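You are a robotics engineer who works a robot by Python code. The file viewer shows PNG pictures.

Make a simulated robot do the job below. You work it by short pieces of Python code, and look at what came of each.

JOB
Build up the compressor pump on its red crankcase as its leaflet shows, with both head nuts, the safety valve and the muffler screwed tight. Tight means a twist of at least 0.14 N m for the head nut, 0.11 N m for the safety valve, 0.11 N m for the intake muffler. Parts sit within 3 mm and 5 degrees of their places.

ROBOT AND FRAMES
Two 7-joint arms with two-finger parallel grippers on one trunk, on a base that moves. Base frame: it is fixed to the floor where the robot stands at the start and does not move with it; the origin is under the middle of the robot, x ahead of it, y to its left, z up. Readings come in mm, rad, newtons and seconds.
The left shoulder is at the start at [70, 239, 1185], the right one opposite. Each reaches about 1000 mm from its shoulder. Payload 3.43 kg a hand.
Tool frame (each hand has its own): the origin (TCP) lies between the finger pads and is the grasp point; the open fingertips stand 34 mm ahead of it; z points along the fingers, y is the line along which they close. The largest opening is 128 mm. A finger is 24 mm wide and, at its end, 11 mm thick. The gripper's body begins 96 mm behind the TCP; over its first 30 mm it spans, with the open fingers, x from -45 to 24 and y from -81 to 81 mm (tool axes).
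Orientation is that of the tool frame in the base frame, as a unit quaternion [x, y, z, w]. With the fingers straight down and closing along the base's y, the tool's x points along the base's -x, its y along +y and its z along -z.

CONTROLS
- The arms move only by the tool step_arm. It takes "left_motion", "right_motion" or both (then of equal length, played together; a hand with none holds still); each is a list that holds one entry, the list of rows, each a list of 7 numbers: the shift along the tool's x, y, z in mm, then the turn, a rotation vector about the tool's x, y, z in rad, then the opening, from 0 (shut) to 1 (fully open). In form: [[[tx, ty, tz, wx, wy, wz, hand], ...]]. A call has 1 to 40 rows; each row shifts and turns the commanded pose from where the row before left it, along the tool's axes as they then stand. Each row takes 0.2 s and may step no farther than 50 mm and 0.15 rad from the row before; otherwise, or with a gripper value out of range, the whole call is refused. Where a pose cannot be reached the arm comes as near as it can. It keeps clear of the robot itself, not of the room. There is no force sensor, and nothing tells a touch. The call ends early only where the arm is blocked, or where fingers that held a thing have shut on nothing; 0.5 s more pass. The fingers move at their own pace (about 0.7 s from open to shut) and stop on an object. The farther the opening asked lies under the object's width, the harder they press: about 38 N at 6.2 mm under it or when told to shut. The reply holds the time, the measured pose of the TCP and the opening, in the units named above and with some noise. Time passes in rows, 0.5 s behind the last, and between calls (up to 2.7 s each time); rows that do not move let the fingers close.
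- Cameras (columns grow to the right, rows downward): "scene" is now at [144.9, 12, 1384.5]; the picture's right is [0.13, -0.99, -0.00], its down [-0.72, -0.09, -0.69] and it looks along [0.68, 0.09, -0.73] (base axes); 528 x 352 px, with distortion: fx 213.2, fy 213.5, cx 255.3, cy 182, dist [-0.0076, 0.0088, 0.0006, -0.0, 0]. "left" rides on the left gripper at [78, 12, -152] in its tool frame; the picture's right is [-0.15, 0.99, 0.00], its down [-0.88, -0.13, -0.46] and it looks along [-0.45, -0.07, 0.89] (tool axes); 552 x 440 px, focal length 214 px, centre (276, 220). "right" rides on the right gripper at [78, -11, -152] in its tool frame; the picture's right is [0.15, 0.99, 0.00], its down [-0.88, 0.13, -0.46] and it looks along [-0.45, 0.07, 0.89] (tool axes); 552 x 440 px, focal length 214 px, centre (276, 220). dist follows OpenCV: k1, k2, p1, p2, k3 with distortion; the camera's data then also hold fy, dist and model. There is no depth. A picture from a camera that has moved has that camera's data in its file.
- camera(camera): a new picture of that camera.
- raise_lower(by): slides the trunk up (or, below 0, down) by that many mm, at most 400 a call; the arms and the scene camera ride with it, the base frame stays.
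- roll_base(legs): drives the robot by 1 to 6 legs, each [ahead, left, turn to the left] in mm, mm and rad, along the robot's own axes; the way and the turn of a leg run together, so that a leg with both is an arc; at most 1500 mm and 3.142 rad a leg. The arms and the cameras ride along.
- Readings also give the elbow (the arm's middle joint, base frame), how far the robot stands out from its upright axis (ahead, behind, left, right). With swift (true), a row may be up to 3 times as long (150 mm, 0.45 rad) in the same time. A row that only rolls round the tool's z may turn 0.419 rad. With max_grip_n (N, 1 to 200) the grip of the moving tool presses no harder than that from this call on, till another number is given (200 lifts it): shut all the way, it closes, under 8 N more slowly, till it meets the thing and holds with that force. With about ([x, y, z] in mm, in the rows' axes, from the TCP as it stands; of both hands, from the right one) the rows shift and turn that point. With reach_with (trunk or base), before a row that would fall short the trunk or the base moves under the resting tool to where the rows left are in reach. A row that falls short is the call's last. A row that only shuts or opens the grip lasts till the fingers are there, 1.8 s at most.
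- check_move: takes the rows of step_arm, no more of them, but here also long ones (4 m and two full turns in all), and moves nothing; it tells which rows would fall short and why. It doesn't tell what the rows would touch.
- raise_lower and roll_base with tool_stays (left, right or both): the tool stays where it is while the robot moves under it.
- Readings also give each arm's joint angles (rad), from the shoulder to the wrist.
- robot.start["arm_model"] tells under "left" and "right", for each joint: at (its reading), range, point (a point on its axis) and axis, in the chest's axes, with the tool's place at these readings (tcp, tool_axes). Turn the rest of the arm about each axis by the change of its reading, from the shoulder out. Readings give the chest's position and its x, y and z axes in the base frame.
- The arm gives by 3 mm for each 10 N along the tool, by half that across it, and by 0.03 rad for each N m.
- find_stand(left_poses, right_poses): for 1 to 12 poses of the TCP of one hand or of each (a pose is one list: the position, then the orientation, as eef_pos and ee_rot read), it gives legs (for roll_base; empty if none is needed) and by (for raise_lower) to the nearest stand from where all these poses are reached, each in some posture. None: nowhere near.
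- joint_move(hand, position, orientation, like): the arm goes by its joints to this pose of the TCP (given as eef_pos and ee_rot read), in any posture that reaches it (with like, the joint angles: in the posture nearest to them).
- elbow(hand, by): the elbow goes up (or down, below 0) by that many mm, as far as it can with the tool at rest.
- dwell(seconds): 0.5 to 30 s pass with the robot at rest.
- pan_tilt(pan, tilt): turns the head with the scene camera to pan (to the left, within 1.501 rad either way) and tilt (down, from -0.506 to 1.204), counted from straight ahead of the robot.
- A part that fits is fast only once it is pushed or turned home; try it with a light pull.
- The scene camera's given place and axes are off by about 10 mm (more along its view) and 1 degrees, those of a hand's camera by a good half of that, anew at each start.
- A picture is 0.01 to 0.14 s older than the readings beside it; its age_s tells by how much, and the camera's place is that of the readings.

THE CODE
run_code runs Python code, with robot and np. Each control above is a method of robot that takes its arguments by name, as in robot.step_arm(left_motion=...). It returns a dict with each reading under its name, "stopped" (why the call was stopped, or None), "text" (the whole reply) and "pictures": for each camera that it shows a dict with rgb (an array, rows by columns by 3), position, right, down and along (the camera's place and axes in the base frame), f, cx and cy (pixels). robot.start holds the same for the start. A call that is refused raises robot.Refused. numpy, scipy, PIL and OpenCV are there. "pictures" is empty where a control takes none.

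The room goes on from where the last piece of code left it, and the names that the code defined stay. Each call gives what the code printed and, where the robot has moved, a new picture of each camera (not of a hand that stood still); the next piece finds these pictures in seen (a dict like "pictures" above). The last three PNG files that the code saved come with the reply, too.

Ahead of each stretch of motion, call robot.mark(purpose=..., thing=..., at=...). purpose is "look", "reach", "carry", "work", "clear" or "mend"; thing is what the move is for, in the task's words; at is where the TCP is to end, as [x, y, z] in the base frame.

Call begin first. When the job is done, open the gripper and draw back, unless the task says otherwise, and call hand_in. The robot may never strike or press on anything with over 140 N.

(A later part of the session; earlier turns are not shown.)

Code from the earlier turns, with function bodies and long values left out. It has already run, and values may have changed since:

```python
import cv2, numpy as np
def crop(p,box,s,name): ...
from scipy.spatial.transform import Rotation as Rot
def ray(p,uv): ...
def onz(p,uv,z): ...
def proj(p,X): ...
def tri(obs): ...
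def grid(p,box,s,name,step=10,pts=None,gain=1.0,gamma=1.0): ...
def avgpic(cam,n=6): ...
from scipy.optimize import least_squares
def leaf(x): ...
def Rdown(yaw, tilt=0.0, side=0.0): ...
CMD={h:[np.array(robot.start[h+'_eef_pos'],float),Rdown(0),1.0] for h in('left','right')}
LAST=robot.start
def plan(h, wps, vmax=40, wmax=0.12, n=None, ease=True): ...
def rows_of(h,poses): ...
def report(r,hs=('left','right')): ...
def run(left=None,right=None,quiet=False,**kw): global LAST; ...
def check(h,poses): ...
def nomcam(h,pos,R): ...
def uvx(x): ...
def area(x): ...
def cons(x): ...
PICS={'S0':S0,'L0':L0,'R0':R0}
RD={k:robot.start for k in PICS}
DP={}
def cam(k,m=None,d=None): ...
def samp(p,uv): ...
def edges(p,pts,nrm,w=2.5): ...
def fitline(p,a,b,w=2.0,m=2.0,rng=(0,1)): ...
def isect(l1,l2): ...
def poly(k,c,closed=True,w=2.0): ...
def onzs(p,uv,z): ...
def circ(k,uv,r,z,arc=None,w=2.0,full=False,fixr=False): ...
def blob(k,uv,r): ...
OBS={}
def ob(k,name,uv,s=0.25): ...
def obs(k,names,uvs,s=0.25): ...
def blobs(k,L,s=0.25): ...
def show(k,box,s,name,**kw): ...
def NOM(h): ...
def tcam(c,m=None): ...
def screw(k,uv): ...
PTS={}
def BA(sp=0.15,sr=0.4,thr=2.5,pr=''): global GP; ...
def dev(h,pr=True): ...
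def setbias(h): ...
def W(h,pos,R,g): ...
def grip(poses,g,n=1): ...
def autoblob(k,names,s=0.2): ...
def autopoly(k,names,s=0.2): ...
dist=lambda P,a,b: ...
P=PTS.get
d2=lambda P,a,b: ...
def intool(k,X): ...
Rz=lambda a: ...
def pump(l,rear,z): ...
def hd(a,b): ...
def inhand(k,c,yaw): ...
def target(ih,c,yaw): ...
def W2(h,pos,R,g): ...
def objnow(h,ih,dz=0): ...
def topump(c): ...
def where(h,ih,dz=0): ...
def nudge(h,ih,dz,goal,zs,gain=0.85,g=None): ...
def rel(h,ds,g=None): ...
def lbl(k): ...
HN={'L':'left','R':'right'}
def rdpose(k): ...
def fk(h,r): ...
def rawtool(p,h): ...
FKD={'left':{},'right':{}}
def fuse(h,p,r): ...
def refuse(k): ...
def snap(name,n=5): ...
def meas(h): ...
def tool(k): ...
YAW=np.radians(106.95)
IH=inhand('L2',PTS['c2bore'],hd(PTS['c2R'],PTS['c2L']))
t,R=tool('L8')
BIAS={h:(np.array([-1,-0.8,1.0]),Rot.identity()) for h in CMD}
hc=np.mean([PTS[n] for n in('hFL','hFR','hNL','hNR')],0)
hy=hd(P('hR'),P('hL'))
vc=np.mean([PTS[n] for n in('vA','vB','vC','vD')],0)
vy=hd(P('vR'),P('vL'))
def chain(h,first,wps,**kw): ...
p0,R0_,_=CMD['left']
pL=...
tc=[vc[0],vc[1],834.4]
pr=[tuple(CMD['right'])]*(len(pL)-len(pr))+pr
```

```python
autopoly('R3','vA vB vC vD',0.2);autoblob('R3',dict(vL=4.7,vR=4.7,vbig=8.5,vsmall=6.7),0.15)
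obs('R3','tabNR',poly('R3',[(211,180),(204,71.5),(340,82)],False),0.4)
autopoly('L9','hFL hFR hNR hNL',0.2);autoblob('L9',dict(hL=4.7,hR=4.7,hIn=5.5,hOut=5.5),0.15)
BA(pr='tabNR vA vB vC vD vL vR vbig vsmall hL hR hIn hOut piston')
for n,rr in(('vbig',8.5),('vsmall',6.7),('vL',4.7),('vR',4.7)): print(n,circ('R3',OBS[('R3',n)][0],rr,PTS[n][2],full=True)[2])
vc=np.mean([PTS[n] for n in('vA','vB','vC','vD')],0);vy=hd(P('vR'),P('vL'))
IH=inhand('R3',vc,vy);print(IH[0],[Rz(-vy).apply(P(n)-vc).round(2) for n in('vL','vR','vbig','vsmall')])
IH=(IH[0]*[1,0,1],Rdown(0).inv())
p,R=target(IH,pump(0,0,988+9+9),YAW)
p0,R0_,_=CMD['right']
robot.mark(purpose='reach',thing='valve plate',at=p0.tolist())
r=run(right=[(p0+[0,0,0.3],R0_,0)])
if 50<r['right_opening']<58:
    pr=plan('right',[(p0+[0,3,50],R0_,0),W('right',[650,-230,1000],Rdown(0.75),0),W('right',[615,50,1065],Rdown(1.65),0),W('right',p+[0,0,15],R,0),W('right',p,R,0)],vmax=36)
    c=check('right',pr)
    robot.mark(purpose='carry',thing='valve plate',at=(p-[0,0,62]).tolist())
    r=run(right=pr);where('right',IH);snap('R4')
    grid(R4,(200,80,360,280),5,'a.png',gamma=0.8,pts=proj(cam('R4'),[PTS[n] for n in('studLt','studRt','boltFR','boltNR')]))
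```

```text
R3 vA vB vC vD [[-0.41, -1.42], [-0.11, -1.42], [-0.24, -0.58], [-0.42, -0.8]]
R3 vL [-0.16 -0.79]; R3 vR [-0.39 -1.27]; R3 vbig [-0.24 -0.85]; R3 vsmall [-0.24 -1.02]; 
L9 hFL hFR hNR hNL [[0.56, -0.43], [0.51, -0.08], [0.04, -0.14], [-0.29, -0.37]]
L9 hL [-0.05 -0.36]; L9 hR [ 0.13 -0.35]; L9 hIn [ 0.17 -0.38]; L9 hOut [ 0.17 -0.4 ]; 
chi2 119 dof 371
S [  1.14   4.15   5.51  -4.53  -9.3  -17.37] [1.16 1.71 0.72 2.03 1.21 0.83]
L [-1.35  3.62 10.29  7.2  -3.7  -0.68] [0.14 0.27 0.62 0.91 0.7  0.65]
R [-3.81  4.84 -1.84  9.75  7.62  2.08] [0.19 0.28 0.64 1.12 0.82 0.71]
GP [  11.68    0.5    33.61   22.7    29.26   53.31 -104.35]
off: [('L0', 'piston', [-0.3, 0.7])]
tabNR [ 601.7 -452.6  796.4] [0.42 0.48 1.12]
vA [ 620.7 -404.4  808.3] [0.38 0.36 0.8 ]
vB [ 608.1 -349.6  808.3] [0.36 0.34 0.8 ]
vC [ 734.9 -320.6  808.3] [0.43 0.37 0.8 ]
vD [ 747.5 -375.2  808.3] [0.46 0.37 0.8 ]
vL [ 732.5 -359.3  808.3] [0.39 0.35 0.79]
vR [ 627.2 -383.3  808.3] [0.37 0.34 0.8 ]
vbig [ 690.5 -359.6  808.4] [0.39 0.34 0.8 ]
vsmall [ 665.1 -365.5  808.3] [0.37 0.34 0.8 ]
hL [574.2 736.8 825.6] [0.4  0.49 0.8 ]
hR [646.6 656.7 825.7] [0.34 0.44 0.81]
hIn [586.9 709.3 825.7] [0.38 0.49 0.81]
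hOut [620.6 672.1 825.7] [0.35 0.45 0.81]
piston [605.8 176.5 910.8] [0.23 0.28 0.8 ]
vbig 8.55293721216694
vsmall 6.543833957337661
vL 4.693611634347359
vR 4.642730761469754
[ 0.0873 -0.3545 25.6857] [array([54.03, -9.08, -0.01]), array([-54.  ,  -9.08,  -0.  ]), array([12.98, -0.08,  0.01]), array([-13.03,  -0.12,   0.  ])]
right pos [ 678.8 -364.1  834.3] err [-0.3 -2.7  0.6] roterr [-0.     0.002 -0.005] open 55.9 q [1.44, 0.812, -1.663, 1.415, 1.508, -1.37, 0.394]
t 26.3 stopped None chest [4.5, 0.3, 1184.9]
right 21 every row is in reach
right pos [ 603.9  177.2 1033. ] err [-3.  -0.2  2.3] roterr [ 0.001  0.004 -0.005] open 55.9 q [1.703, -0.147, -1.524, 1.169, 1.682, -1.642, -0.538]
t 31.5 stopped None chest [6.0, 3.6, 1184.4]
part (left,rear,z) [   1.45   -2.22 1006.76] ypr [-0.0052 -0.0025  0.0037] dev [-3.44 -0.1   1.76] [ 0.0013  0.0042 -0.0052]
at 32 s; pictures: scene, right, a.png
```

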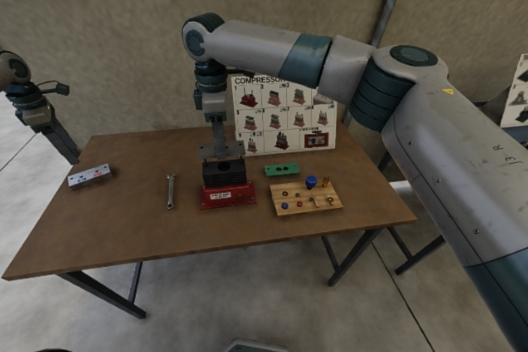

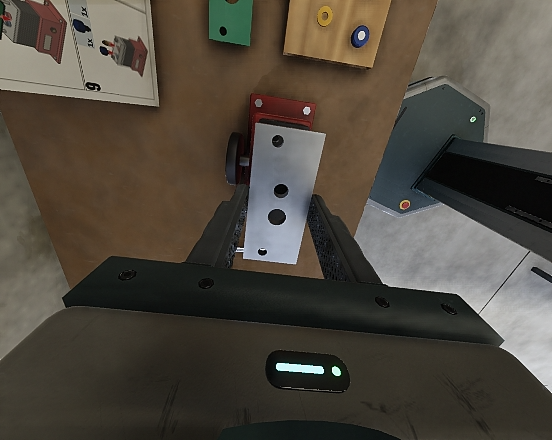

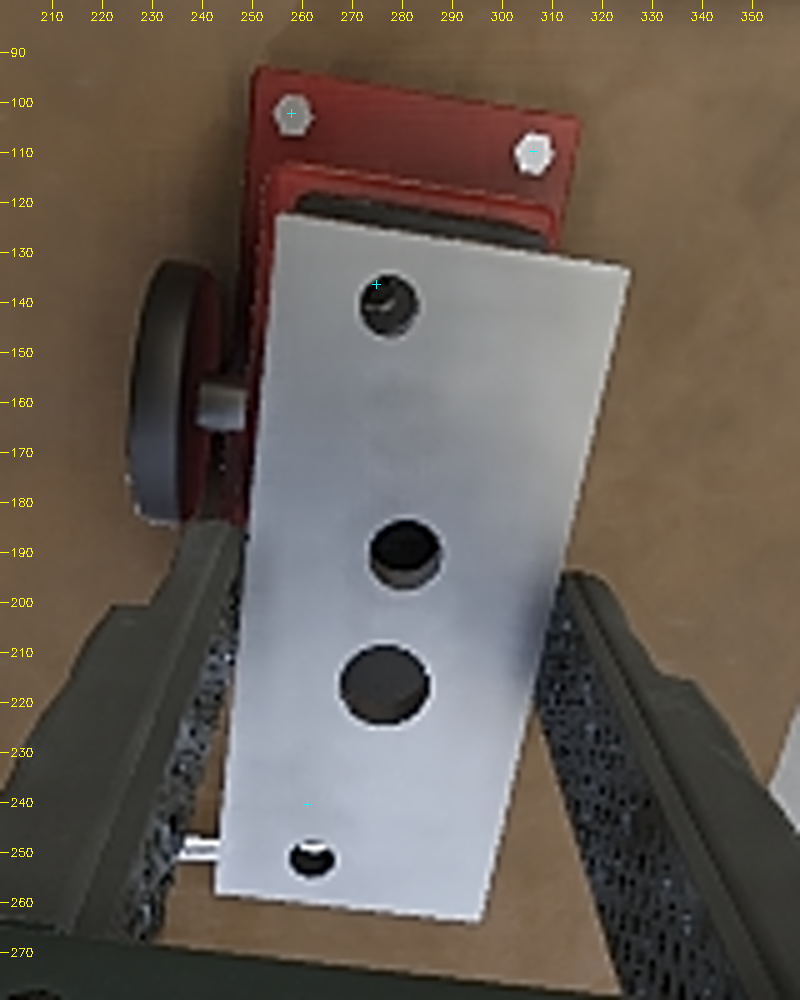

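```python
def pnp(k):
    ns=[n for kk,n in OBS if kk==k and n in PTS];X=np.array([PTS[n] for n in ns]);uv=np.array([OBS[(k,n)][0] for n in ns]);sg=np.array([OBS[(k,n)][1] for n in ns])[:,None]
    s=least_squares(lambda d:np.r_[((proj(cam(k,d=d),X)-uv)/sg).ravel(),d/[.45,.45,.45,.7,.7,.7]],np.zeros(6),loss='soft_l1',f_scale=2);DP[k]=s.x
    print('pnp',k,s.x.round(2),dict(zip(ns,np.atleast_2d(proj(cam(k),X)-uv).round(1).tolist())))
CORN=np.array([[-65,-28,0],[-65,28,0],[65,28,0],[65,-28,0.]])
def partfit(k,ih,holes,corners=True):
    t,R=tool(k);c=t+R.apply(ih[0]);Ro=R*ih[1];p=cam(k);M=[];U=[];S=[]
    for x,y,r in holes:
        X=c+Ro.apply([x,y,0]);M.append([x,y,0]);U.append(circ(k,proj(p,X),r,X[2]));S.append(0.12)
    if corners: M+=list(CORN);U+=poly(k,proj(p,c+Ro.apply(CORN)));S+=[0.3]*4
    M=np.array(M,float);U=np.array(U);S=np.array(S)[:,None]
    f=lambda x:np.r_[((proj(p,c+x[:3]+(Rot.from_rotvec(x[3:]/1e3)*Ro).apply(M))-U)/S).ravel(),x[2]/1.5,x[3:5]/10]
    s=least_squares(f,np.zeros(6));c=c+s.x[:3];Ro=Rot.from_rotvec(s.x[3:]/1e3)*Ro
    print('partfit shift',s.x.round(2),'maxres',np.abs(s.fun).max().round(1),'pump',topump(c).round(2),(Rz(-YAW)*Ro).as_euler('ZYX').round(4))
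    return R.inv().apply(c-t),R.inv()*Ro
def nudge2(k,ih,goal,zs,dz=0,yaw=None,gain=1.0,g=None):
    h=HN[k[0]];t,R=tool(k);Ro=R*ih[1];c=t+R.apply(ih[0])+Ro.apply([0,0,dz]);d=(np.array(goal)[:2]-c[:2])*gain
    dy=0 if yaw is None else -(Rz(-yaw)*Ro).as_euler('ZYX')[0];print('nudge',d.round(2),round(dy,4),'z',c[2].round(2))
    return [(CMD[h][0]+np.r_[d,z-c[2]],Rz(dy)*CMD[h][1],CMD[h][2] if g is None else g) for z in zs]
autoblob('R4',dict(gL=4.7,boltFR=6.2,boltNR=6.2));lbl('R4')
BA(pr='piston studLt studRt');print(DP['R4'])
CC=PTS['piston'][:2].copy()
VH=[(54,-9,4.7),(-54,-9,4.7),(13,0,8.55),(-13,0,6.55)]
IH=partfit('R4',IH,VH);print(IH[0])
```

```text
R4 gL [0.48 0.55]; R4 boltFR [0.25 0.39]; R4 boltNR [0.2  0.47]; 
lBL [0.1071 0.0466]
chi2 122 dof 379
S [  1.02   4.16   5.48  -4.61  -9.18 -17.31] [1.15 1.7  0.71 2.02 1.21 0.82]
L [-1.32  3.58 10.33  7.1  -3.81 -0.45] [0.14 0.27 0.61 0.9  0.69 0.63]
R [-3.86  4.83 -1.84 10.03  7.79  1.88] [0.19 0.28 0.62 1.04 0.79 0.66]
GP [  11.68    0.51   33.67   22.59   29.34   53.45 -104.2 ]
off: [('L0', 'piston', [-0.3, 0.7])]
piston [605.8 176.5 910.7] [0.22 0.27 0.8 ]
studLt [598.7 230.8 988. ] [0.26 0.3  0.73]
studRt [630.1 127.4 988.1] [0.22 0.27 0.73]
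[-0.157  -0.194  -0.1153  0.2625  0.002  -0.268 ]
partfit shift [ 0.27 -0.21  0.21  0.86 -0.47  4.13] maxres 0.6 pump [   0.86   -1.69 1006.96] [-0.0008 -0.0029  0.0028]
[ 0.3697 -0.1955 25.4783]
at 32 s; pictures: none, as the robot has not moved
```

```python
def locate(k,names=dict(gL=4.7,boltFR=6.2,boltNR=6.2),leaf=True):
    autoblob(k,names)
    if leaf: lbl(k)
    pnp(k)
r=run(right=nudge2('R4',IH,pump(0,0,0),[1002.5,999]),quiet=True)
snap('R5');locate('R5');IH=partfit('R5',IH,VH)
grid(R5,(230,110,330,270),7,'a.png',gamma=0.8,pts=proj(cam('R5'),[PTS[n] for n in('studLt','studRt','boltFR','boltNR')]))
```

```text
nudge [ 1.87 -0.33] 0 z 1006.96
R5 gL [ 0.1  -0.44]; R5 boltFR [ 0.03 -0.37]; R5 boltNR [ 0.08 -0.4 ]; 
lBL [-0.2972 -0.5405]
pnp R5 [-0.06  0.3   0.22 -0.3   0.12 -0.17] {'gL': [-0.1, -0.1], 'boltFR': [-0.0, 0.0], 'boltNR': [-0.0, 0.1], 'lBL': [0.2, 0.2]}
partfit shift [-0.02 -0.01 -0.08 -1.23 -0.08  0.03] maxres 0.6 pump [ -1.34   0.15 999.16] [-0.0004 -0.0024  0.0022]
at 32 s; pictures: scene, right, a.png
```

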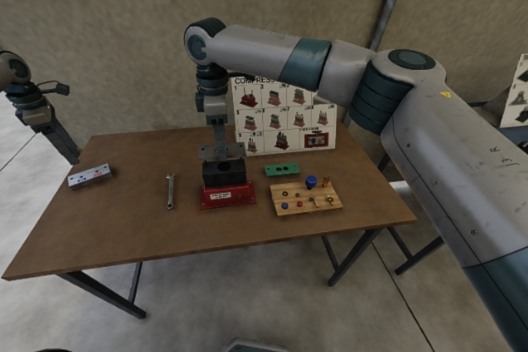

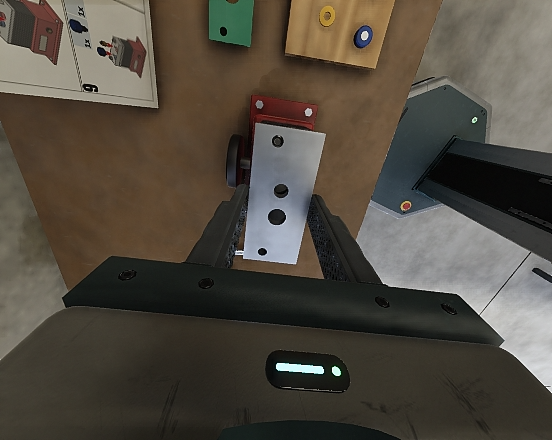

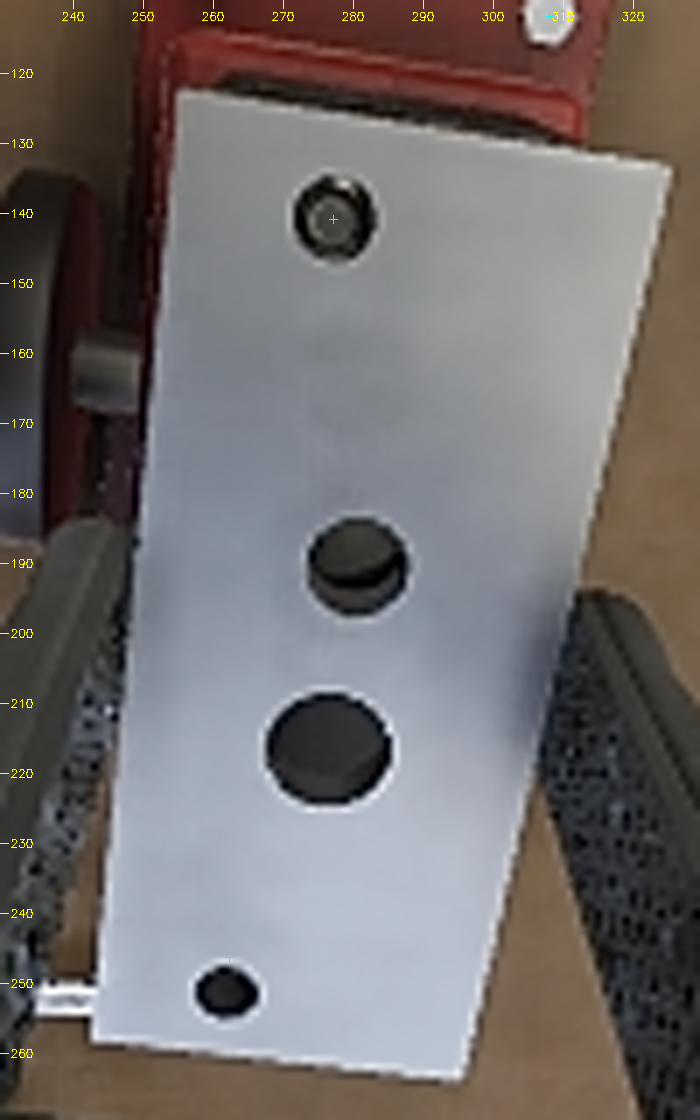

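```python
r=run(right=nudge2('R5',IH,pump(0,0,0),[998,996,993.5,990.5],gain=0.85),quiet=True)
snap('R6');locate('R6');IH2=partfit('R6',IH,VH[2:]);dev('right')
grid(R6,(230,110,330,270),7,'a.png',gamma=0.8,pts=proj(cam('R6'),[PTS[n] for n in('studLt','studRt','boltFR','boltNR')]))
```

```text
nudge [-0.45  1.05] 0 z 999.16
R6 gL [-0.1  -0.27]; R6 boltFR [-0.09 -0.07]; R6 boltNR [-0.1   0.03]; 
lBL [-0.4371 -0.3857]
pnp R6 [ 0.1   0.    0.23 -0.1   0.35 -0.25] {'gL': [-0.1, 0.0], 'boltFR': [-0.0, -0.1], 'boltNR': [0.0, -0.1], 'lBL': [0.2, 0.2]}
partfit shift [ 0.04 -0.08  0.18  0.65  0.36  0.32] maxres 0.2 pump [ -0.48   0.97 990.52] [ 0.0008 -0.0028  0.0039]
right true [ 606.83  176.64 1016.1 ] ypr [ 1.8625 -0.0025  0.0039] dev [-1.46 -1.46  2.03] [ 0.0013  0.0045 -0.0041] dev-bias [-0.46 -0.66  1.03]
at 34 s; pictures: scene, right, a.png
```

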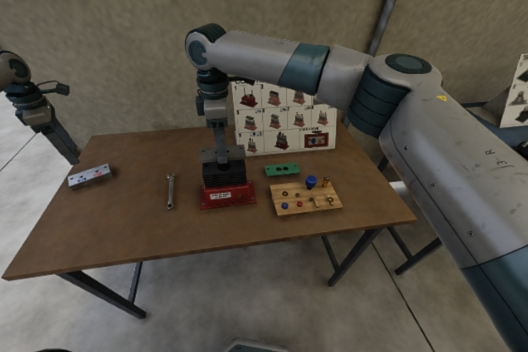

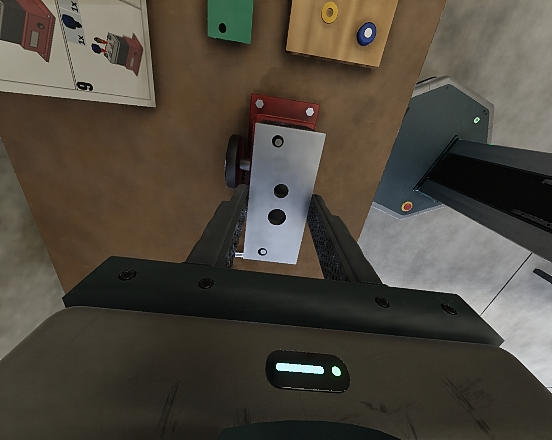

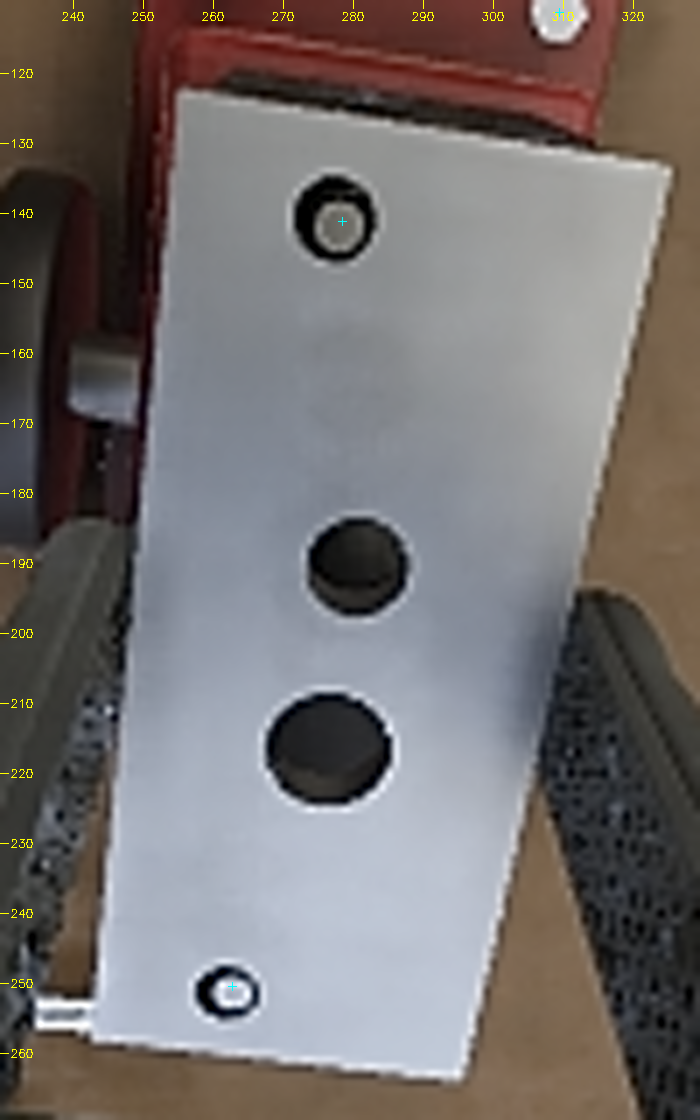

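```python
o=circ('R6',(278,141.9),3.1,988,w=0.8,full=True);print(o);ob('R6','studRt',o[0],0.2)
r=run(right=nudge2('R6',IH,pump(0,0,0),[984,974,963,953,947,943,940],gain=0.7),quiet=True)
snap('R7');locate('R7');IH2=partfit('R7',IH,VH[2:]);dev('right')
grid(R7,(220,80,350,275),6,'a.png',gamma=0.8,pts=proj(cam('R7'),[PTS[n] for n in('studLt','studRt','boltFR','boltNR')]))
grid(R4,(270,0,400,80),10,'b.png',gamma=0.7)
grid(R3,(410,175,552,335),7,'c.png',gamma=0.6)
```

```text
(array([277.9298, 141.8927]), array([630.2254, 128.199 , 988.    ]), np.float64(2.847860366587406), np.float64(0.05915237146265806))
nudge [-0.72  0.07] 0 z 990.34
R7 gL [-0.26  0.29]; R7 boltFR [-0.24  0.26]; R7 boltNR [-0.26  0.32]; 
lBL [-0.5922 -0.0416]
pnp R7 [ 0.25 -0.27  0.05  0.17  0.45 -0.14] {'gL': [-0.0, -0.1], 'boltFR': [-0.0, -0.0], 'boltNR': [-0.0, -0.1], 'lBL': [0.3, 0.2]}
partfit shift [ 0.04 -0.07  0.24 -0.96 -0.09 -0.06] maxres 0.3 pump [ -0.86  -0.05 945.35] [-0.0002 -0.     -0.0018]
right true [605.8  176.35 970.84] ypr [ 1.862  -0.0017 -0.0019] dev [-1.76 -1.82  7.13] [ 0.0022 -0.0013 -0.0046] dev-bias [-0.76 -1.02  6.13]
at 35 s; pictures: scene, right, a.png, b.png, c.png
```

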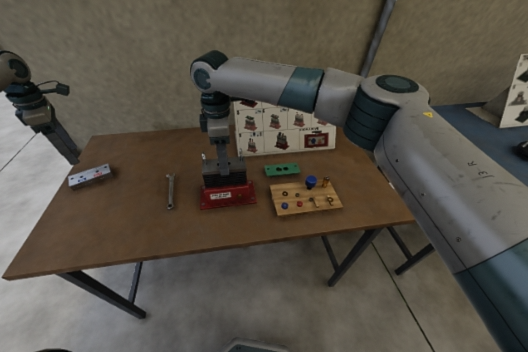

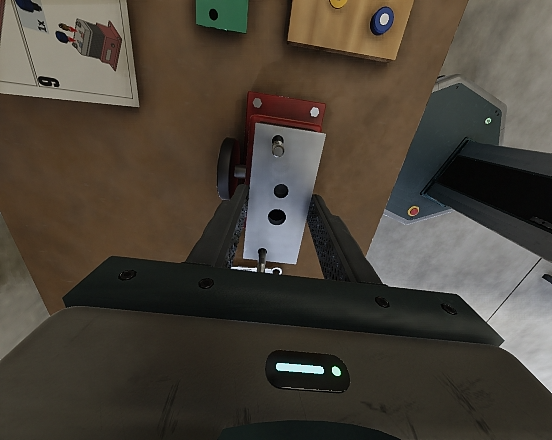

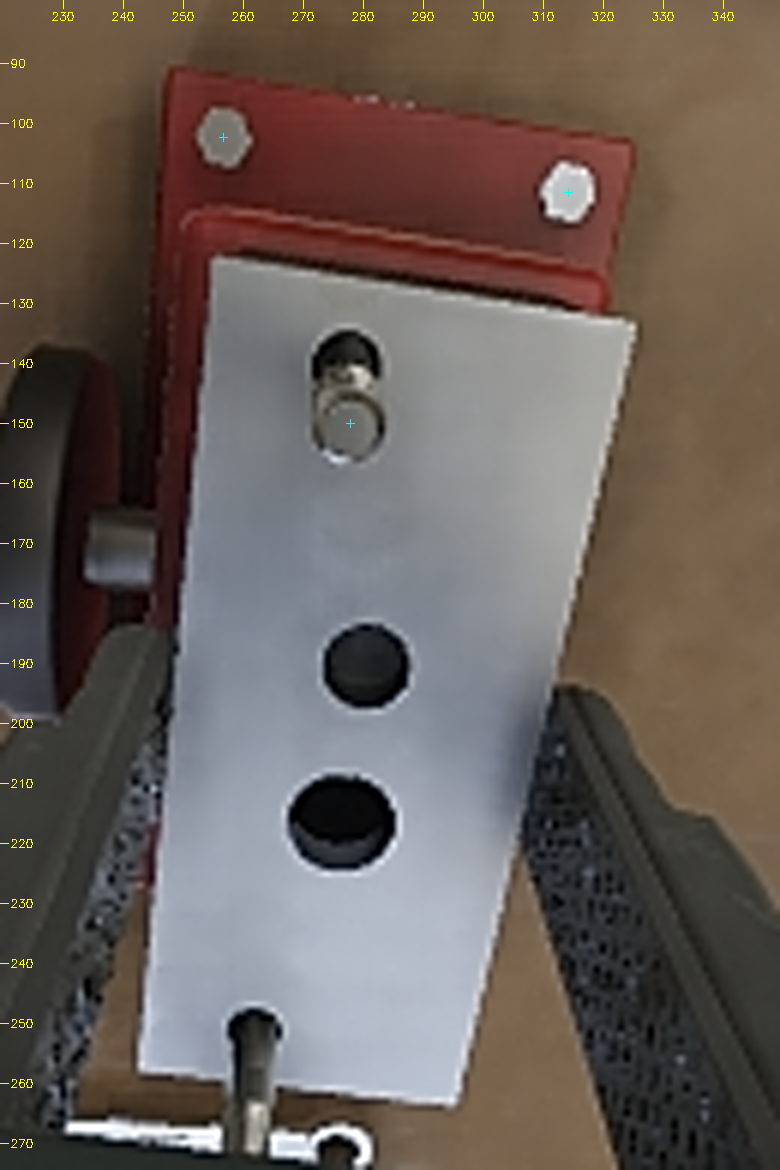

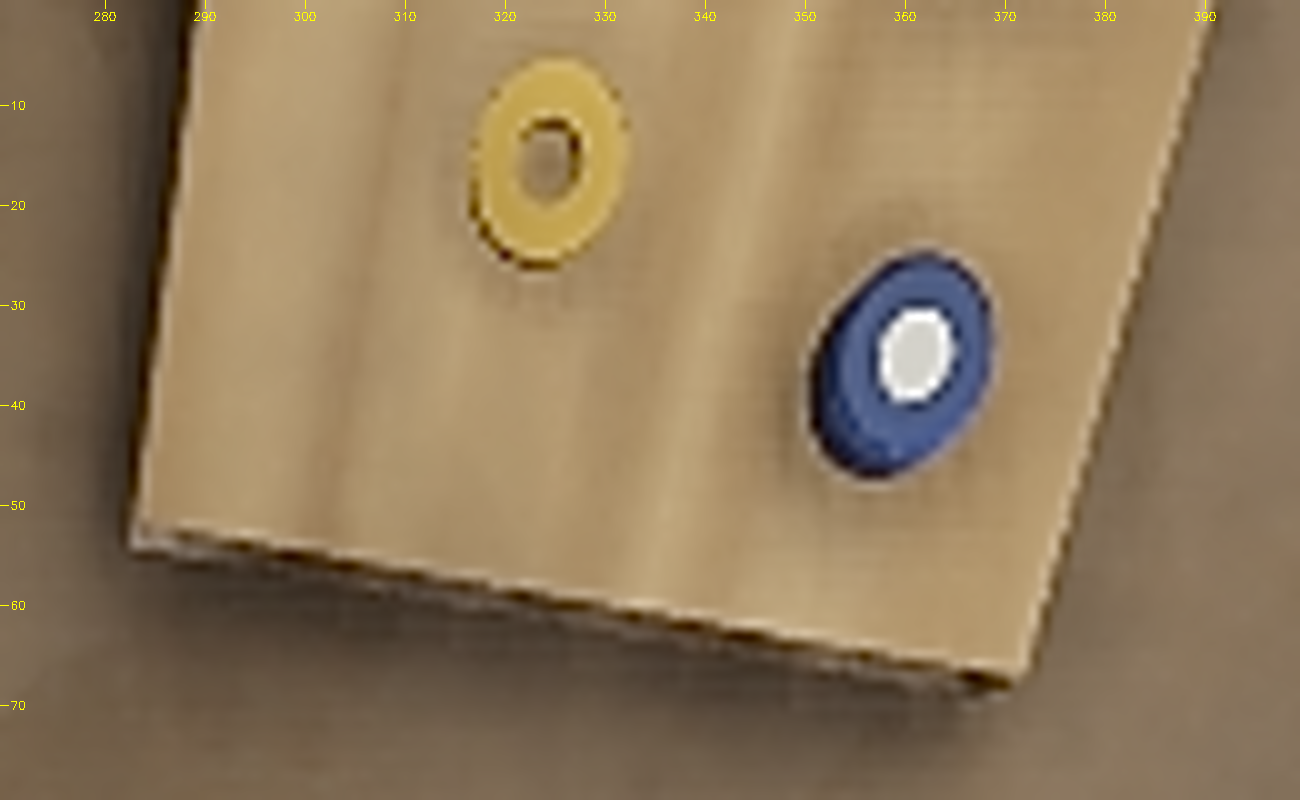

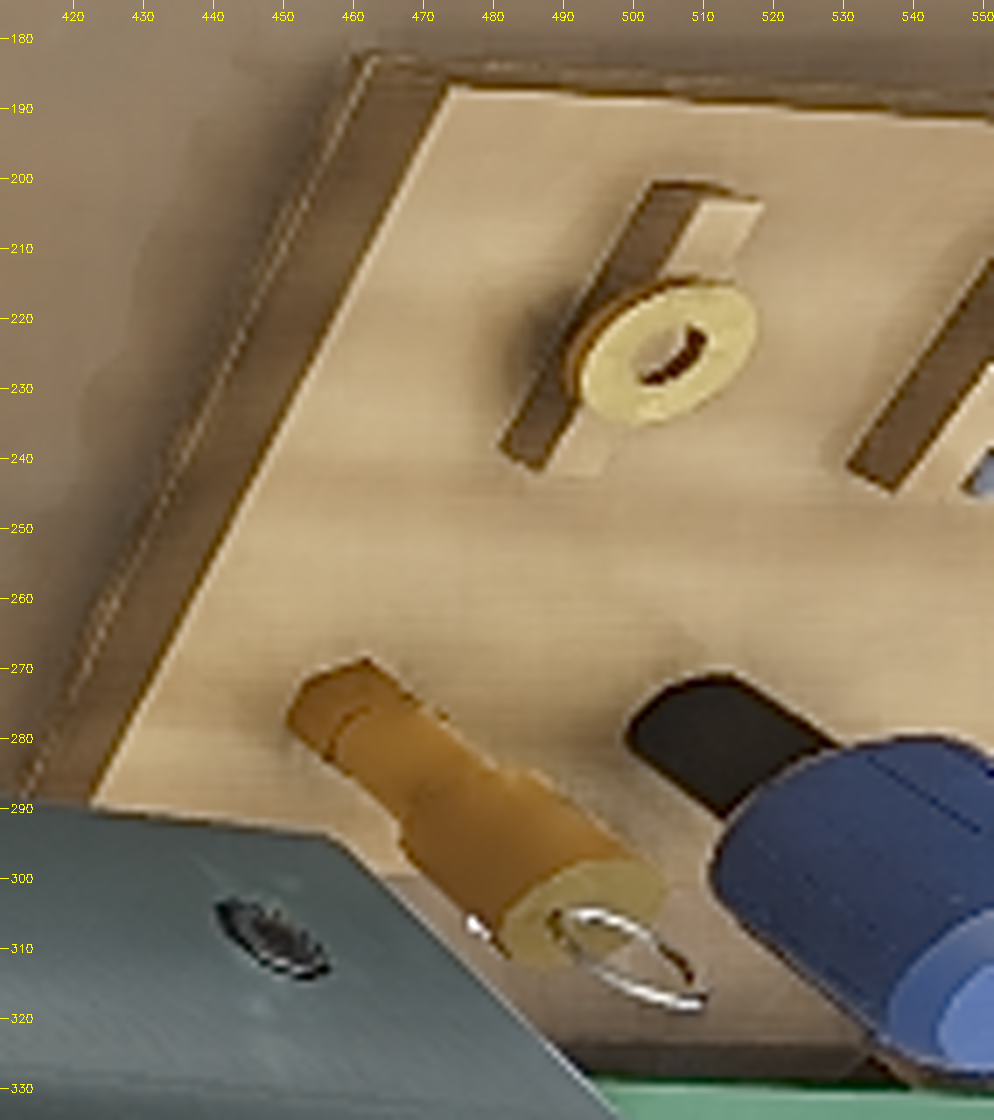

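```python
PTS['blue']=tri([(cam('R2'),(530.3,193)),(cam('R4'),(361.2,35))])[0];PTS['red']=tri([(cam('R2'),(496.1,191)),(cam('R0'),(315.8,194.8)),(cam('L0'),(155,224.3))])[0]
PTS['wash1']=tri([(cam('R2'),(423.2,186.2)),(cam('R3'),(505.3,225)),(cam('R0'),(276.4,200.8))])[0]
for k in('R2','R4','R5','R6','R7','L4','L5'):
    o=circ(k,proj(cam(k),PTS['blue']),5.2,PTS['blue'][2],w=1,full=True);ob(k,'blue',o[0],0.25);print(k,o[1:])
o=circ('R2',(496.1,191),4.3,PTS['red'][2],w=1,full=True);ob('R2','red',o[0]);print(o)
ob('R0','red',(315.9,194.9),0.4);ob('L0','red',(155,224.3),0.6)
for k in('R0','R2','R3'):
    o=circ(k,proj(cam(k),PTS['wash1']),11,PTS['wash1'][2],w=1,full=True);ob(k,'wash1',o[0],0.4);print(k,o[1:])
for k in('R4','R5','R6'):
    o=circ(k,proj(cam(k),PTS['wash2']),11,PTS['wash2'][2],w=1.5,full=True);ob(k,'wash2',o[0],0.4);print(k,o[1:])
for k,uv in(('R2',(459.8,196.8)),('R0',(299.8,200.8)),('L0',(145.8,234.2))): ob(k,'nut1',uv,0.4)
ob('R2','nut2',(477.3,214.5),0.4)
for k in('S0','S1'): ob(k,'nut2',OBS[(k,'nut2')][0],0.8)
obs('R3','trNR',poly('R3',[(426,283),(473.7,186.8),(548,191.3)],False),0.4)
o=circ('R7',(277.6,150.5),3.0,988,w=0.7,full=True);print(o);ob('R7','studRt',o[0],0.3)
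BA(pr='blue red wash1 wash2 nut1 nut2 trNR piston studLt studRt gL gR gbig gsmall')
CC=PTS['piston'][:2].copy();IH2=partfit('R7',IH,VH[2:])
print(circ('R4',(361.2,35),10.5,PTS['blue'][2],arc=[(220,400)],full=True))
grid(R7,(350,0,420,50),14,'b.png',gamma=0.7)
```

```text
R2 (array([573.0542, -21.7775, 825.3172]), np.float64(5.032058270290447), np.float64(0.14561758709838069))
R4 (array([572.7679, -22.0472, 825.3172]), np.float64(4.824766718438477), np.float64(0.06446231691086446))
R5 (array([572.9957, -22.1733, 825.3172]), np.float64(4.778633735883615), np.float64(0.06941093401829157))
R6 (array([572.7685, -22.2321, 825.3172]), np.float64(4.766520525998921), np.float64(0.07361949805774914))
R7 (array([572.76  , -22.176 , 825.3172]), np.float64(4.778101711593425), np.float64(0.06575153505028997))
L4 (array([572.8977, -21.9828, 825.3172]), np.float64(5.035789813051647), np.float64(0.09920589252616896))
L5 (array([572.9708, -22.1186, 825.3172]), np.float64(5.0002677742429125), np.float64(0.07432721507477158))
(array([496.398 , 191.1003]), array([587.7336, -67.677 , 823.8462]), np.float64(4.182459056575108), np.float64(0.10695285343414662))
R0 (array([ 617.9845, -169.9424,  824.61  ]), np.float64(10.273441181100736), np.float64(0.20430115356756495))
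R2 (array([ 618.6064, -170.4526,  824.61  ]), np.float64(10.078794751517794), np.float64(0.2360409375960062))
R3 (array([ 618.7488, -170.5234,  824.61  ]), np.float64(10.011256453098296), np.float64(0.11387431121675995))
R4 (array([626.5414, -21.2366, 816.1867]), np.float64(9.927686484394249), np.float64(0.11210197566253566))
R5 (array([626.6576, -21.2199, 816.1867]), np.float64(9.888098252570272), np.float64(0.10858709949710832))
R6 (array([626.4781, -21.2885, 816.1867]), np.float64(9.943298377844595), np.float64(0.10741981736931017))
(array([276.9311, 151.1366]), array([630.3623, 128.2771, 988.    ]), np.float64(3.2881420497156486), np.float64(0.22446678949724874))
chi2 150 dof 437
S [  1.13   3.93   5.46  -4.63  -9.34 -17.41] [1.12 1.69 0.69 2.02 1.19 0.81]
L [-1.39  3.54 10.2   6.88 -3.67 -0.21] [0.12 0.27 0.58 0.88 0.64 0.59]
R [-3.76  4.63 -1.92  8.68  7.67  1.27] [0.16 0.27 0.6  0.92 0.68 0.58]
GP [  11.69    0.53   33.64   23.     29.17   53.14 -104.55]
off: [('L0', 'piston', [-0.3, 0.7]), ('L3', 'studRt', [-0.5, 0.1])]
blue [573.  -22.  825.6] [0.22 0.25 0.71]
red [587.6 -69.2 825.1] [0.37 0.88 1.03]
wash1 [ 618.7 -169.8  824.1] [0.37 0.97 1.1 ]
wash2 [626.7 -20.9 816.7] [0.27 0.29 0.71]
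nut1 [ 612.5 -107.4  821.2] [0.51 0.67 0.99]
nut2 [625.1 -62.7 820.9] [0.55 0.82 1.14]
trNR [ 600.6 -212.3  814.5] [0.35 0.5  0.81]
piston [605.8 176.7 910.8] [0.19 0.25 0.78]
studLt [598.7 231.  988. ] [0.27 0.28 0.72]
studRt [630.3 127.7 988.1] [0.18 0.24 0.72]
gL [743.   50.6 814.9] [0.25 0.24 0.71]
gR [774.8 -52.6 814.9] [0.64 0.33 0.71]
gbig [746.5   8.7 814.9] [0.29 0.28 0.71]
gsmall [754.2 -16.2 814.9] [0.41 0.42 0.71]
partfit shift [-0.03 -0.07  0.34  0.39 -0.11  0.45] maxres 0.3 pump [ -1.28  -0.26 945.43] [ 0.0002 -0.0015 -0.0026]
(array([360.5429,  35.4529]), array([573.2878, -21.2441, 825.568 ]), np.float64(10.921357829823906), np.float64(0.10209222133058393))
at 35 s; pictures: b.png
```

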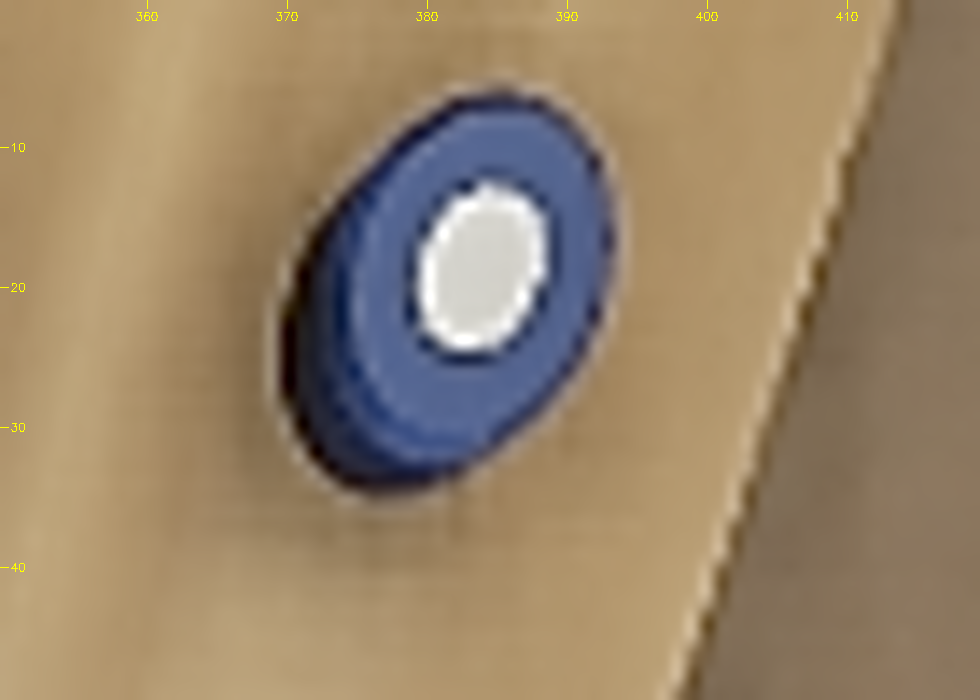

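```python
BIAS['right']=(np.array([-1.6,-1.0,1.2]),Rot.from_rotvec([0.001,0.0,-0.004]))
p0,R0_,_=CMD['right'];b=PTS['blue']
robot.mark(purpose='clear',thing='valve plate',at=(p0+[0,0,75]).tolist())
run(right=[(p0+[0,0,5],R0_,0),(p0+[0,0,5],R0_,0.55)],quiet=True)
robot.mark(purpose='reach',thing='blue valve',at=[b[0],b[1],850])
pr=plan('right',[(p0+[0,-5,70],R0_,0.55),(p0+[-12,-90,72],R0_,0.45),W('right',[b[0],b[1]+5,935],Rdown(YAW),0.32),W('right',[b[0],b[1],875],Rdown(YAW),0.32)],vmax=33)
r=run(right=pr);dev('right');snap('R8')
grid(R8,(130,0,400,270),4,'a.png',gamma=0.8,pts=proj(cam('R8'),[PTS[n] for n in('blue','red','wash1','wash2','nut1','nut2')]))
```

```text
right pos [573.  -21.8 874.7] err [-1.6 -0.8  0.9] roterr [ 0.003 -0.001 -0.   ] open 42.5 q [1.485, 0.333, -1.648, 1.74, 1.468, -1.482, -0.456]
t 39.1 stopped None chest [4.9, 2.7, 1185.2]
right true [572.91 -21.55 875.4 ] ypr [1.8697 0.001  0.0004] dev [-1.66 -0.56  1.6 ] [-0.      0.0001 -0.0009] dev-bias [-0.06  0.44  0.4 ]
at 39 s; pictures: scene, right, a.png
```

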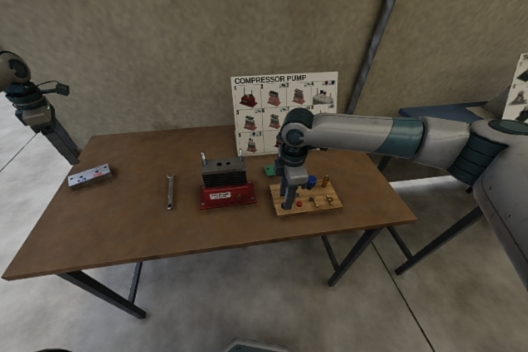

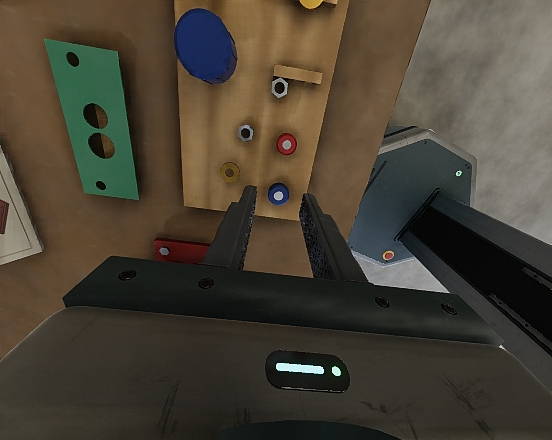

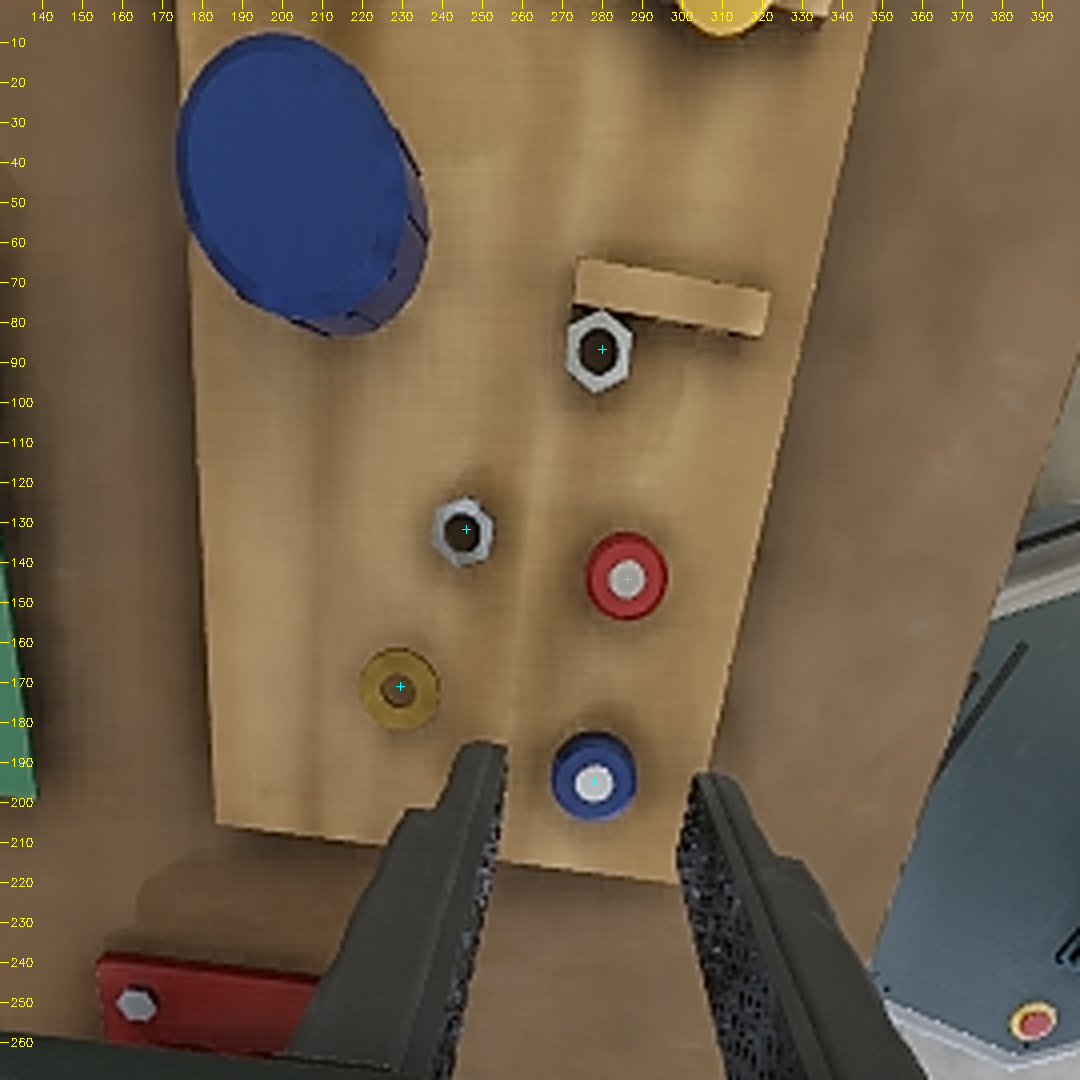

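```python
autoblob('R8',dict(blue=4.8,red=4.3,nut1=4,nut2=4,wash2=10,gL=4.7,gR=4.7,gbig=13,gsmall=11.5,boltFR=6.2),0.2)
obs('R8','gkFL gkFR gkNR gkNL',poly('R8',[(84,193.5),(44,38.5),(118.5,51),(139,199.5)]),0.4)
BA(pr='blue red wash2 nut1 nut2 trNR gL gR gbig gsmall gkFL gkFR gkNR gkNL')
def toward(k,goal,zs,g=None,R=None):
    h=HN[k[0]];t,_=tool(k);d=np.array(goal)[:2]-t[:2];print('toward',d.round(2),t[2].round(2))
    return [(CMD[h][0]+np.r_[d,z-t[2]],CMD[h][1] if R is None else R,CMD[h][2] if g is None else g) for z in zs]
b=PTS['blue']
r=run(right=grip(toward('R8',b,[863,854,850.3]),0));dev('right');snap('R9')
grid(R9,(245,170,315,240),12,'a.png',gamma=0.8,pts=proj(cam('R9'),b))
```

```text
R8 blue [-0.08  0.53]; R8 red [-0.    0.05]; R8 nut1 [-1.07  0.55]; R8 nut2 [-1.08  1.05]; R8 wash2 [-0.01  0.73]; R8 gL [0.25 0.63]; R8 gR [0.38 1.39]; R8 gbig [0.38 0.99]; R8 gsmall [0.44 1.29]; R8 boltFR [0.31 0.49]; 
chi2 159 dof 465
S [  1.03   3.74   5.41  -4.79  -9.26 -17.28] [1.12 1.67 0.68 2.01 1.18 0.8 ]
L [-1.41  3.5  10.07  6.63 -3.64 -0.1 ] [0.12 0.26 0.57 0.82 0.63 0.58]
R [-3.7   4.6  -2.07  8.56  7.38  1.53] [0.16 0.26 0.57 0.84 0.65 0.56]
GP [  11.7     0.57   33.64   23.13   29.14   53.08 -104.71]
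off: [('L0', 'piston', [-0.3, 0.7]), ('L3', 'studRt', [-0.5, 0.1])]
blue [572.9 -22.  825.6] [0.2  0.22 0.66]
red [587.7 -69.8 825.7] [0.25 0.3  0.76]
wash2 [626.7 -20.9 816.8] [0.22 0.25 0.68]
nut1 [ 613.1 -107.4  821.4] [0.25 0.28 0.87]
nut2 [625.7 -62.1 820.8] [0.26 0.31 0.95]
trNR [ 600.6 -212.3  814.6] [0.34 0.5  0.79]
gL [743.   50.6 814.9] [0.22 0.23 0.66]
gR [774.8 -52.6 814.9] [0.32 0.27 0.67]
gbig [746.4   8.7 814.9] [0.25 0.26 0.66]
gsmall [754.1 -16.  814.9] [0.28 0.29 0.66]
gkFL [758.   66.7 814.9] [0.39 0.41 0.67]
gkFR [796.1 -57.3 814.9] [0.42 0.39 0.67]
gkNR [742.7 -74.  814.9] [0.38 0.38 0.67]
gkNL [704.5  50.3 814.9] [0.37 0.39 0.67]
toward [-0.12  0.14] 875.57
right pos [571.3 -22.5 850.4] err [-3.2 -1.7  1.9] roterr [ 0.003 -0.001 -0.   ] open 20.4 q [1.449, 0.33, -1.665, 1.726, 1.431, -1.457, -0.459]
t 40.5 stopped None chest [4.7, 2.6, 1185.2]
right true [572.14 -21.61 850.68] ypr [ 1.8695  0.0003 -0.0005] dev [-2.32 -0.77  2.14] [ 0.0008 -0.0006 -0.0011] dev-bias [-0.72  0.23  0.94]
at 41 s; pictures: scene, right, a.png
```

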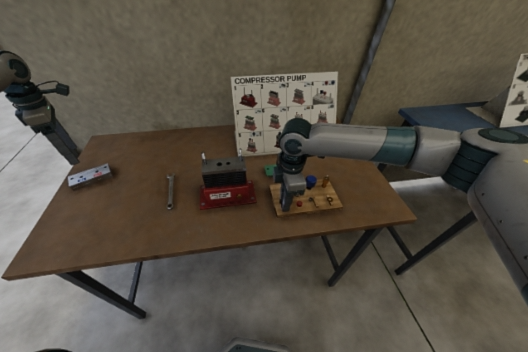

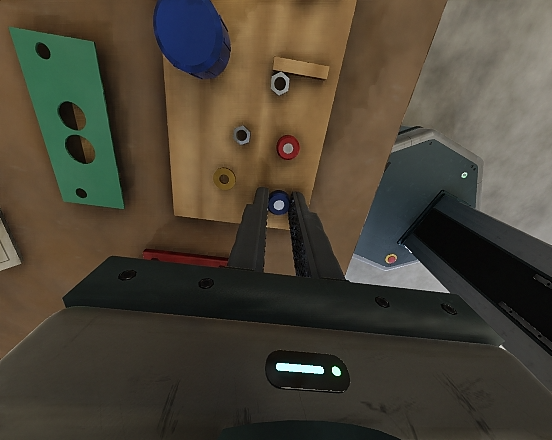

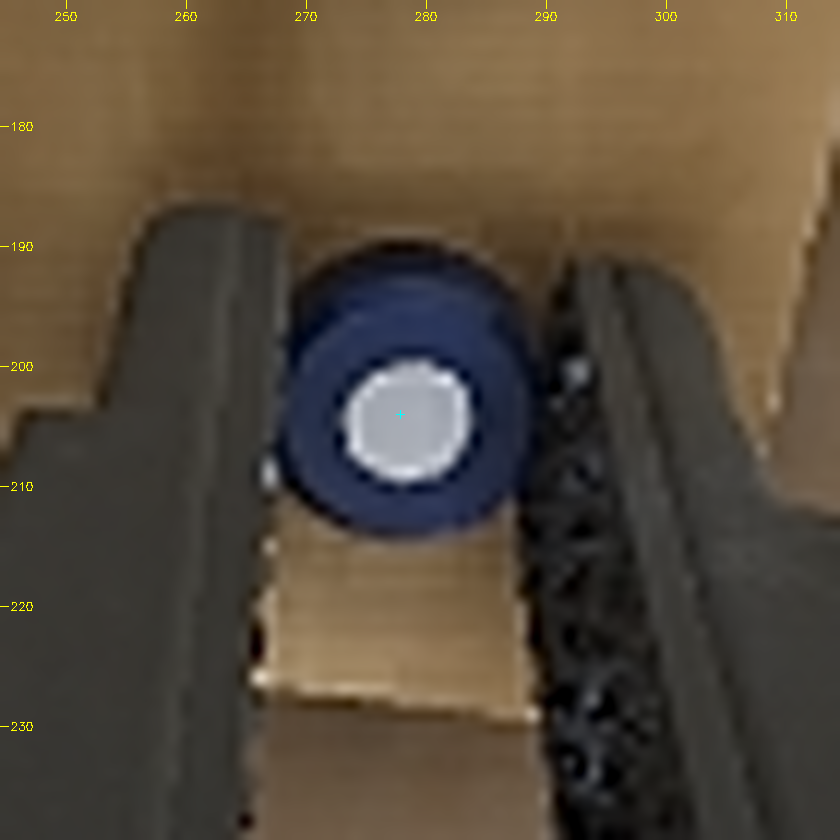

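```python
TRAY=dict(nut1=4,nut2=4,wash2=10)
locate('R9',dict(red=4.3,gL=4.7,gR=4.7,**TRAY),False)
o=circ('R9',(278.6,204.6),4.8,825.6,full=True);VB=intool('R9',o[1]);print(o,VB);uvb=o[0]
p0,R0_,_=CMD['right']
pr=chain('right',[(p0+[0,0,5],R0_,0),(p0+[0,0,16],R0_,0)],[(p0+[3,15,120],R0_,0),W('right',pump(-90,-20,1050),Rdown(YAW),0),W('right',pump(5,0,1045),Rdown(YAW),0),W('right',pump(12.5,0,1000),Rdown(YAW),0)],vmax=32)
robot.mark(purpose='carry',thing='blue valve',at=pump(13,0,981).tolist())
r=run(right=pr);snap('R10');locate('R10')
t,R=tool('R10');print(topump(t));print(circ('R10',uvb,4.8,t[2]-VB[2])-uvb)
grid(R10,(230,110,330,250),8,'a.png',gamma=0.8,pts=proj(cam('R10'),[pump(13,0,945.3),pump(-13,0,945.3),PTS['studRt'],PTS['studLt']]))
```

```text
R9 red [0.42 0.76]; R9 gL [0.39 0.72]; R9 gR [0.68 1.03]; R9 nut1 [0.35 0.79]; R9 nut2 [0.39 0.8 ]; R9 wash2 [-0.02  1.25]; 
pnp R9 [-0.21 -0.56 -0.05  0.41 -0.3   0.  ] {'red': [-0.1, 0.1], 'gL': [0.0, -0.0], 'gR': [-0.1, 0.0], 'nut1': [0.0, 0.1], 'nut2': [-0.1, 0.0], 'wash2': [0.3, -0.5]}
(array([278.5114, 204.7206]), array([572.6545, -22.1011, 825.6   ]), np.float64(4.8279675351812905), np.float64(0.09695743938242884)) [ 0.0592  0.0104 24.8344]
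right pos [ 600.9  187.6 1000.4] err [-2.9 -2.1  1.6] roterr [ 0.001  0.    -0.   ] open 20.4 q [1.655, -0.169, -1.545, 1.157, 1.639, -1.613, -0.539]
t 44.3 stopped None chest [5.8, 3.0, 1185.0]
R10 gL [-0.51  0.29]; R10 boltFR [-0.3   0.22]; R10 boltNR [-0.39  0.21]; 
lBL [-0.5943  0.0936]
pnp R10 [ 0.4  -0.23  0.03  0.15  0.38  0.16] {'gL': [0.1, -0.1], 'boltFR': [-0.1, -0.0], 'boltNR': [0.0, -0.0], 'lBL': [0.2, 0.1]}
[ 10.9688  -0.7542 999.6493]
[ 0.0325 -0.0537]
at 44 s; pictures: scene, right, a.png
```

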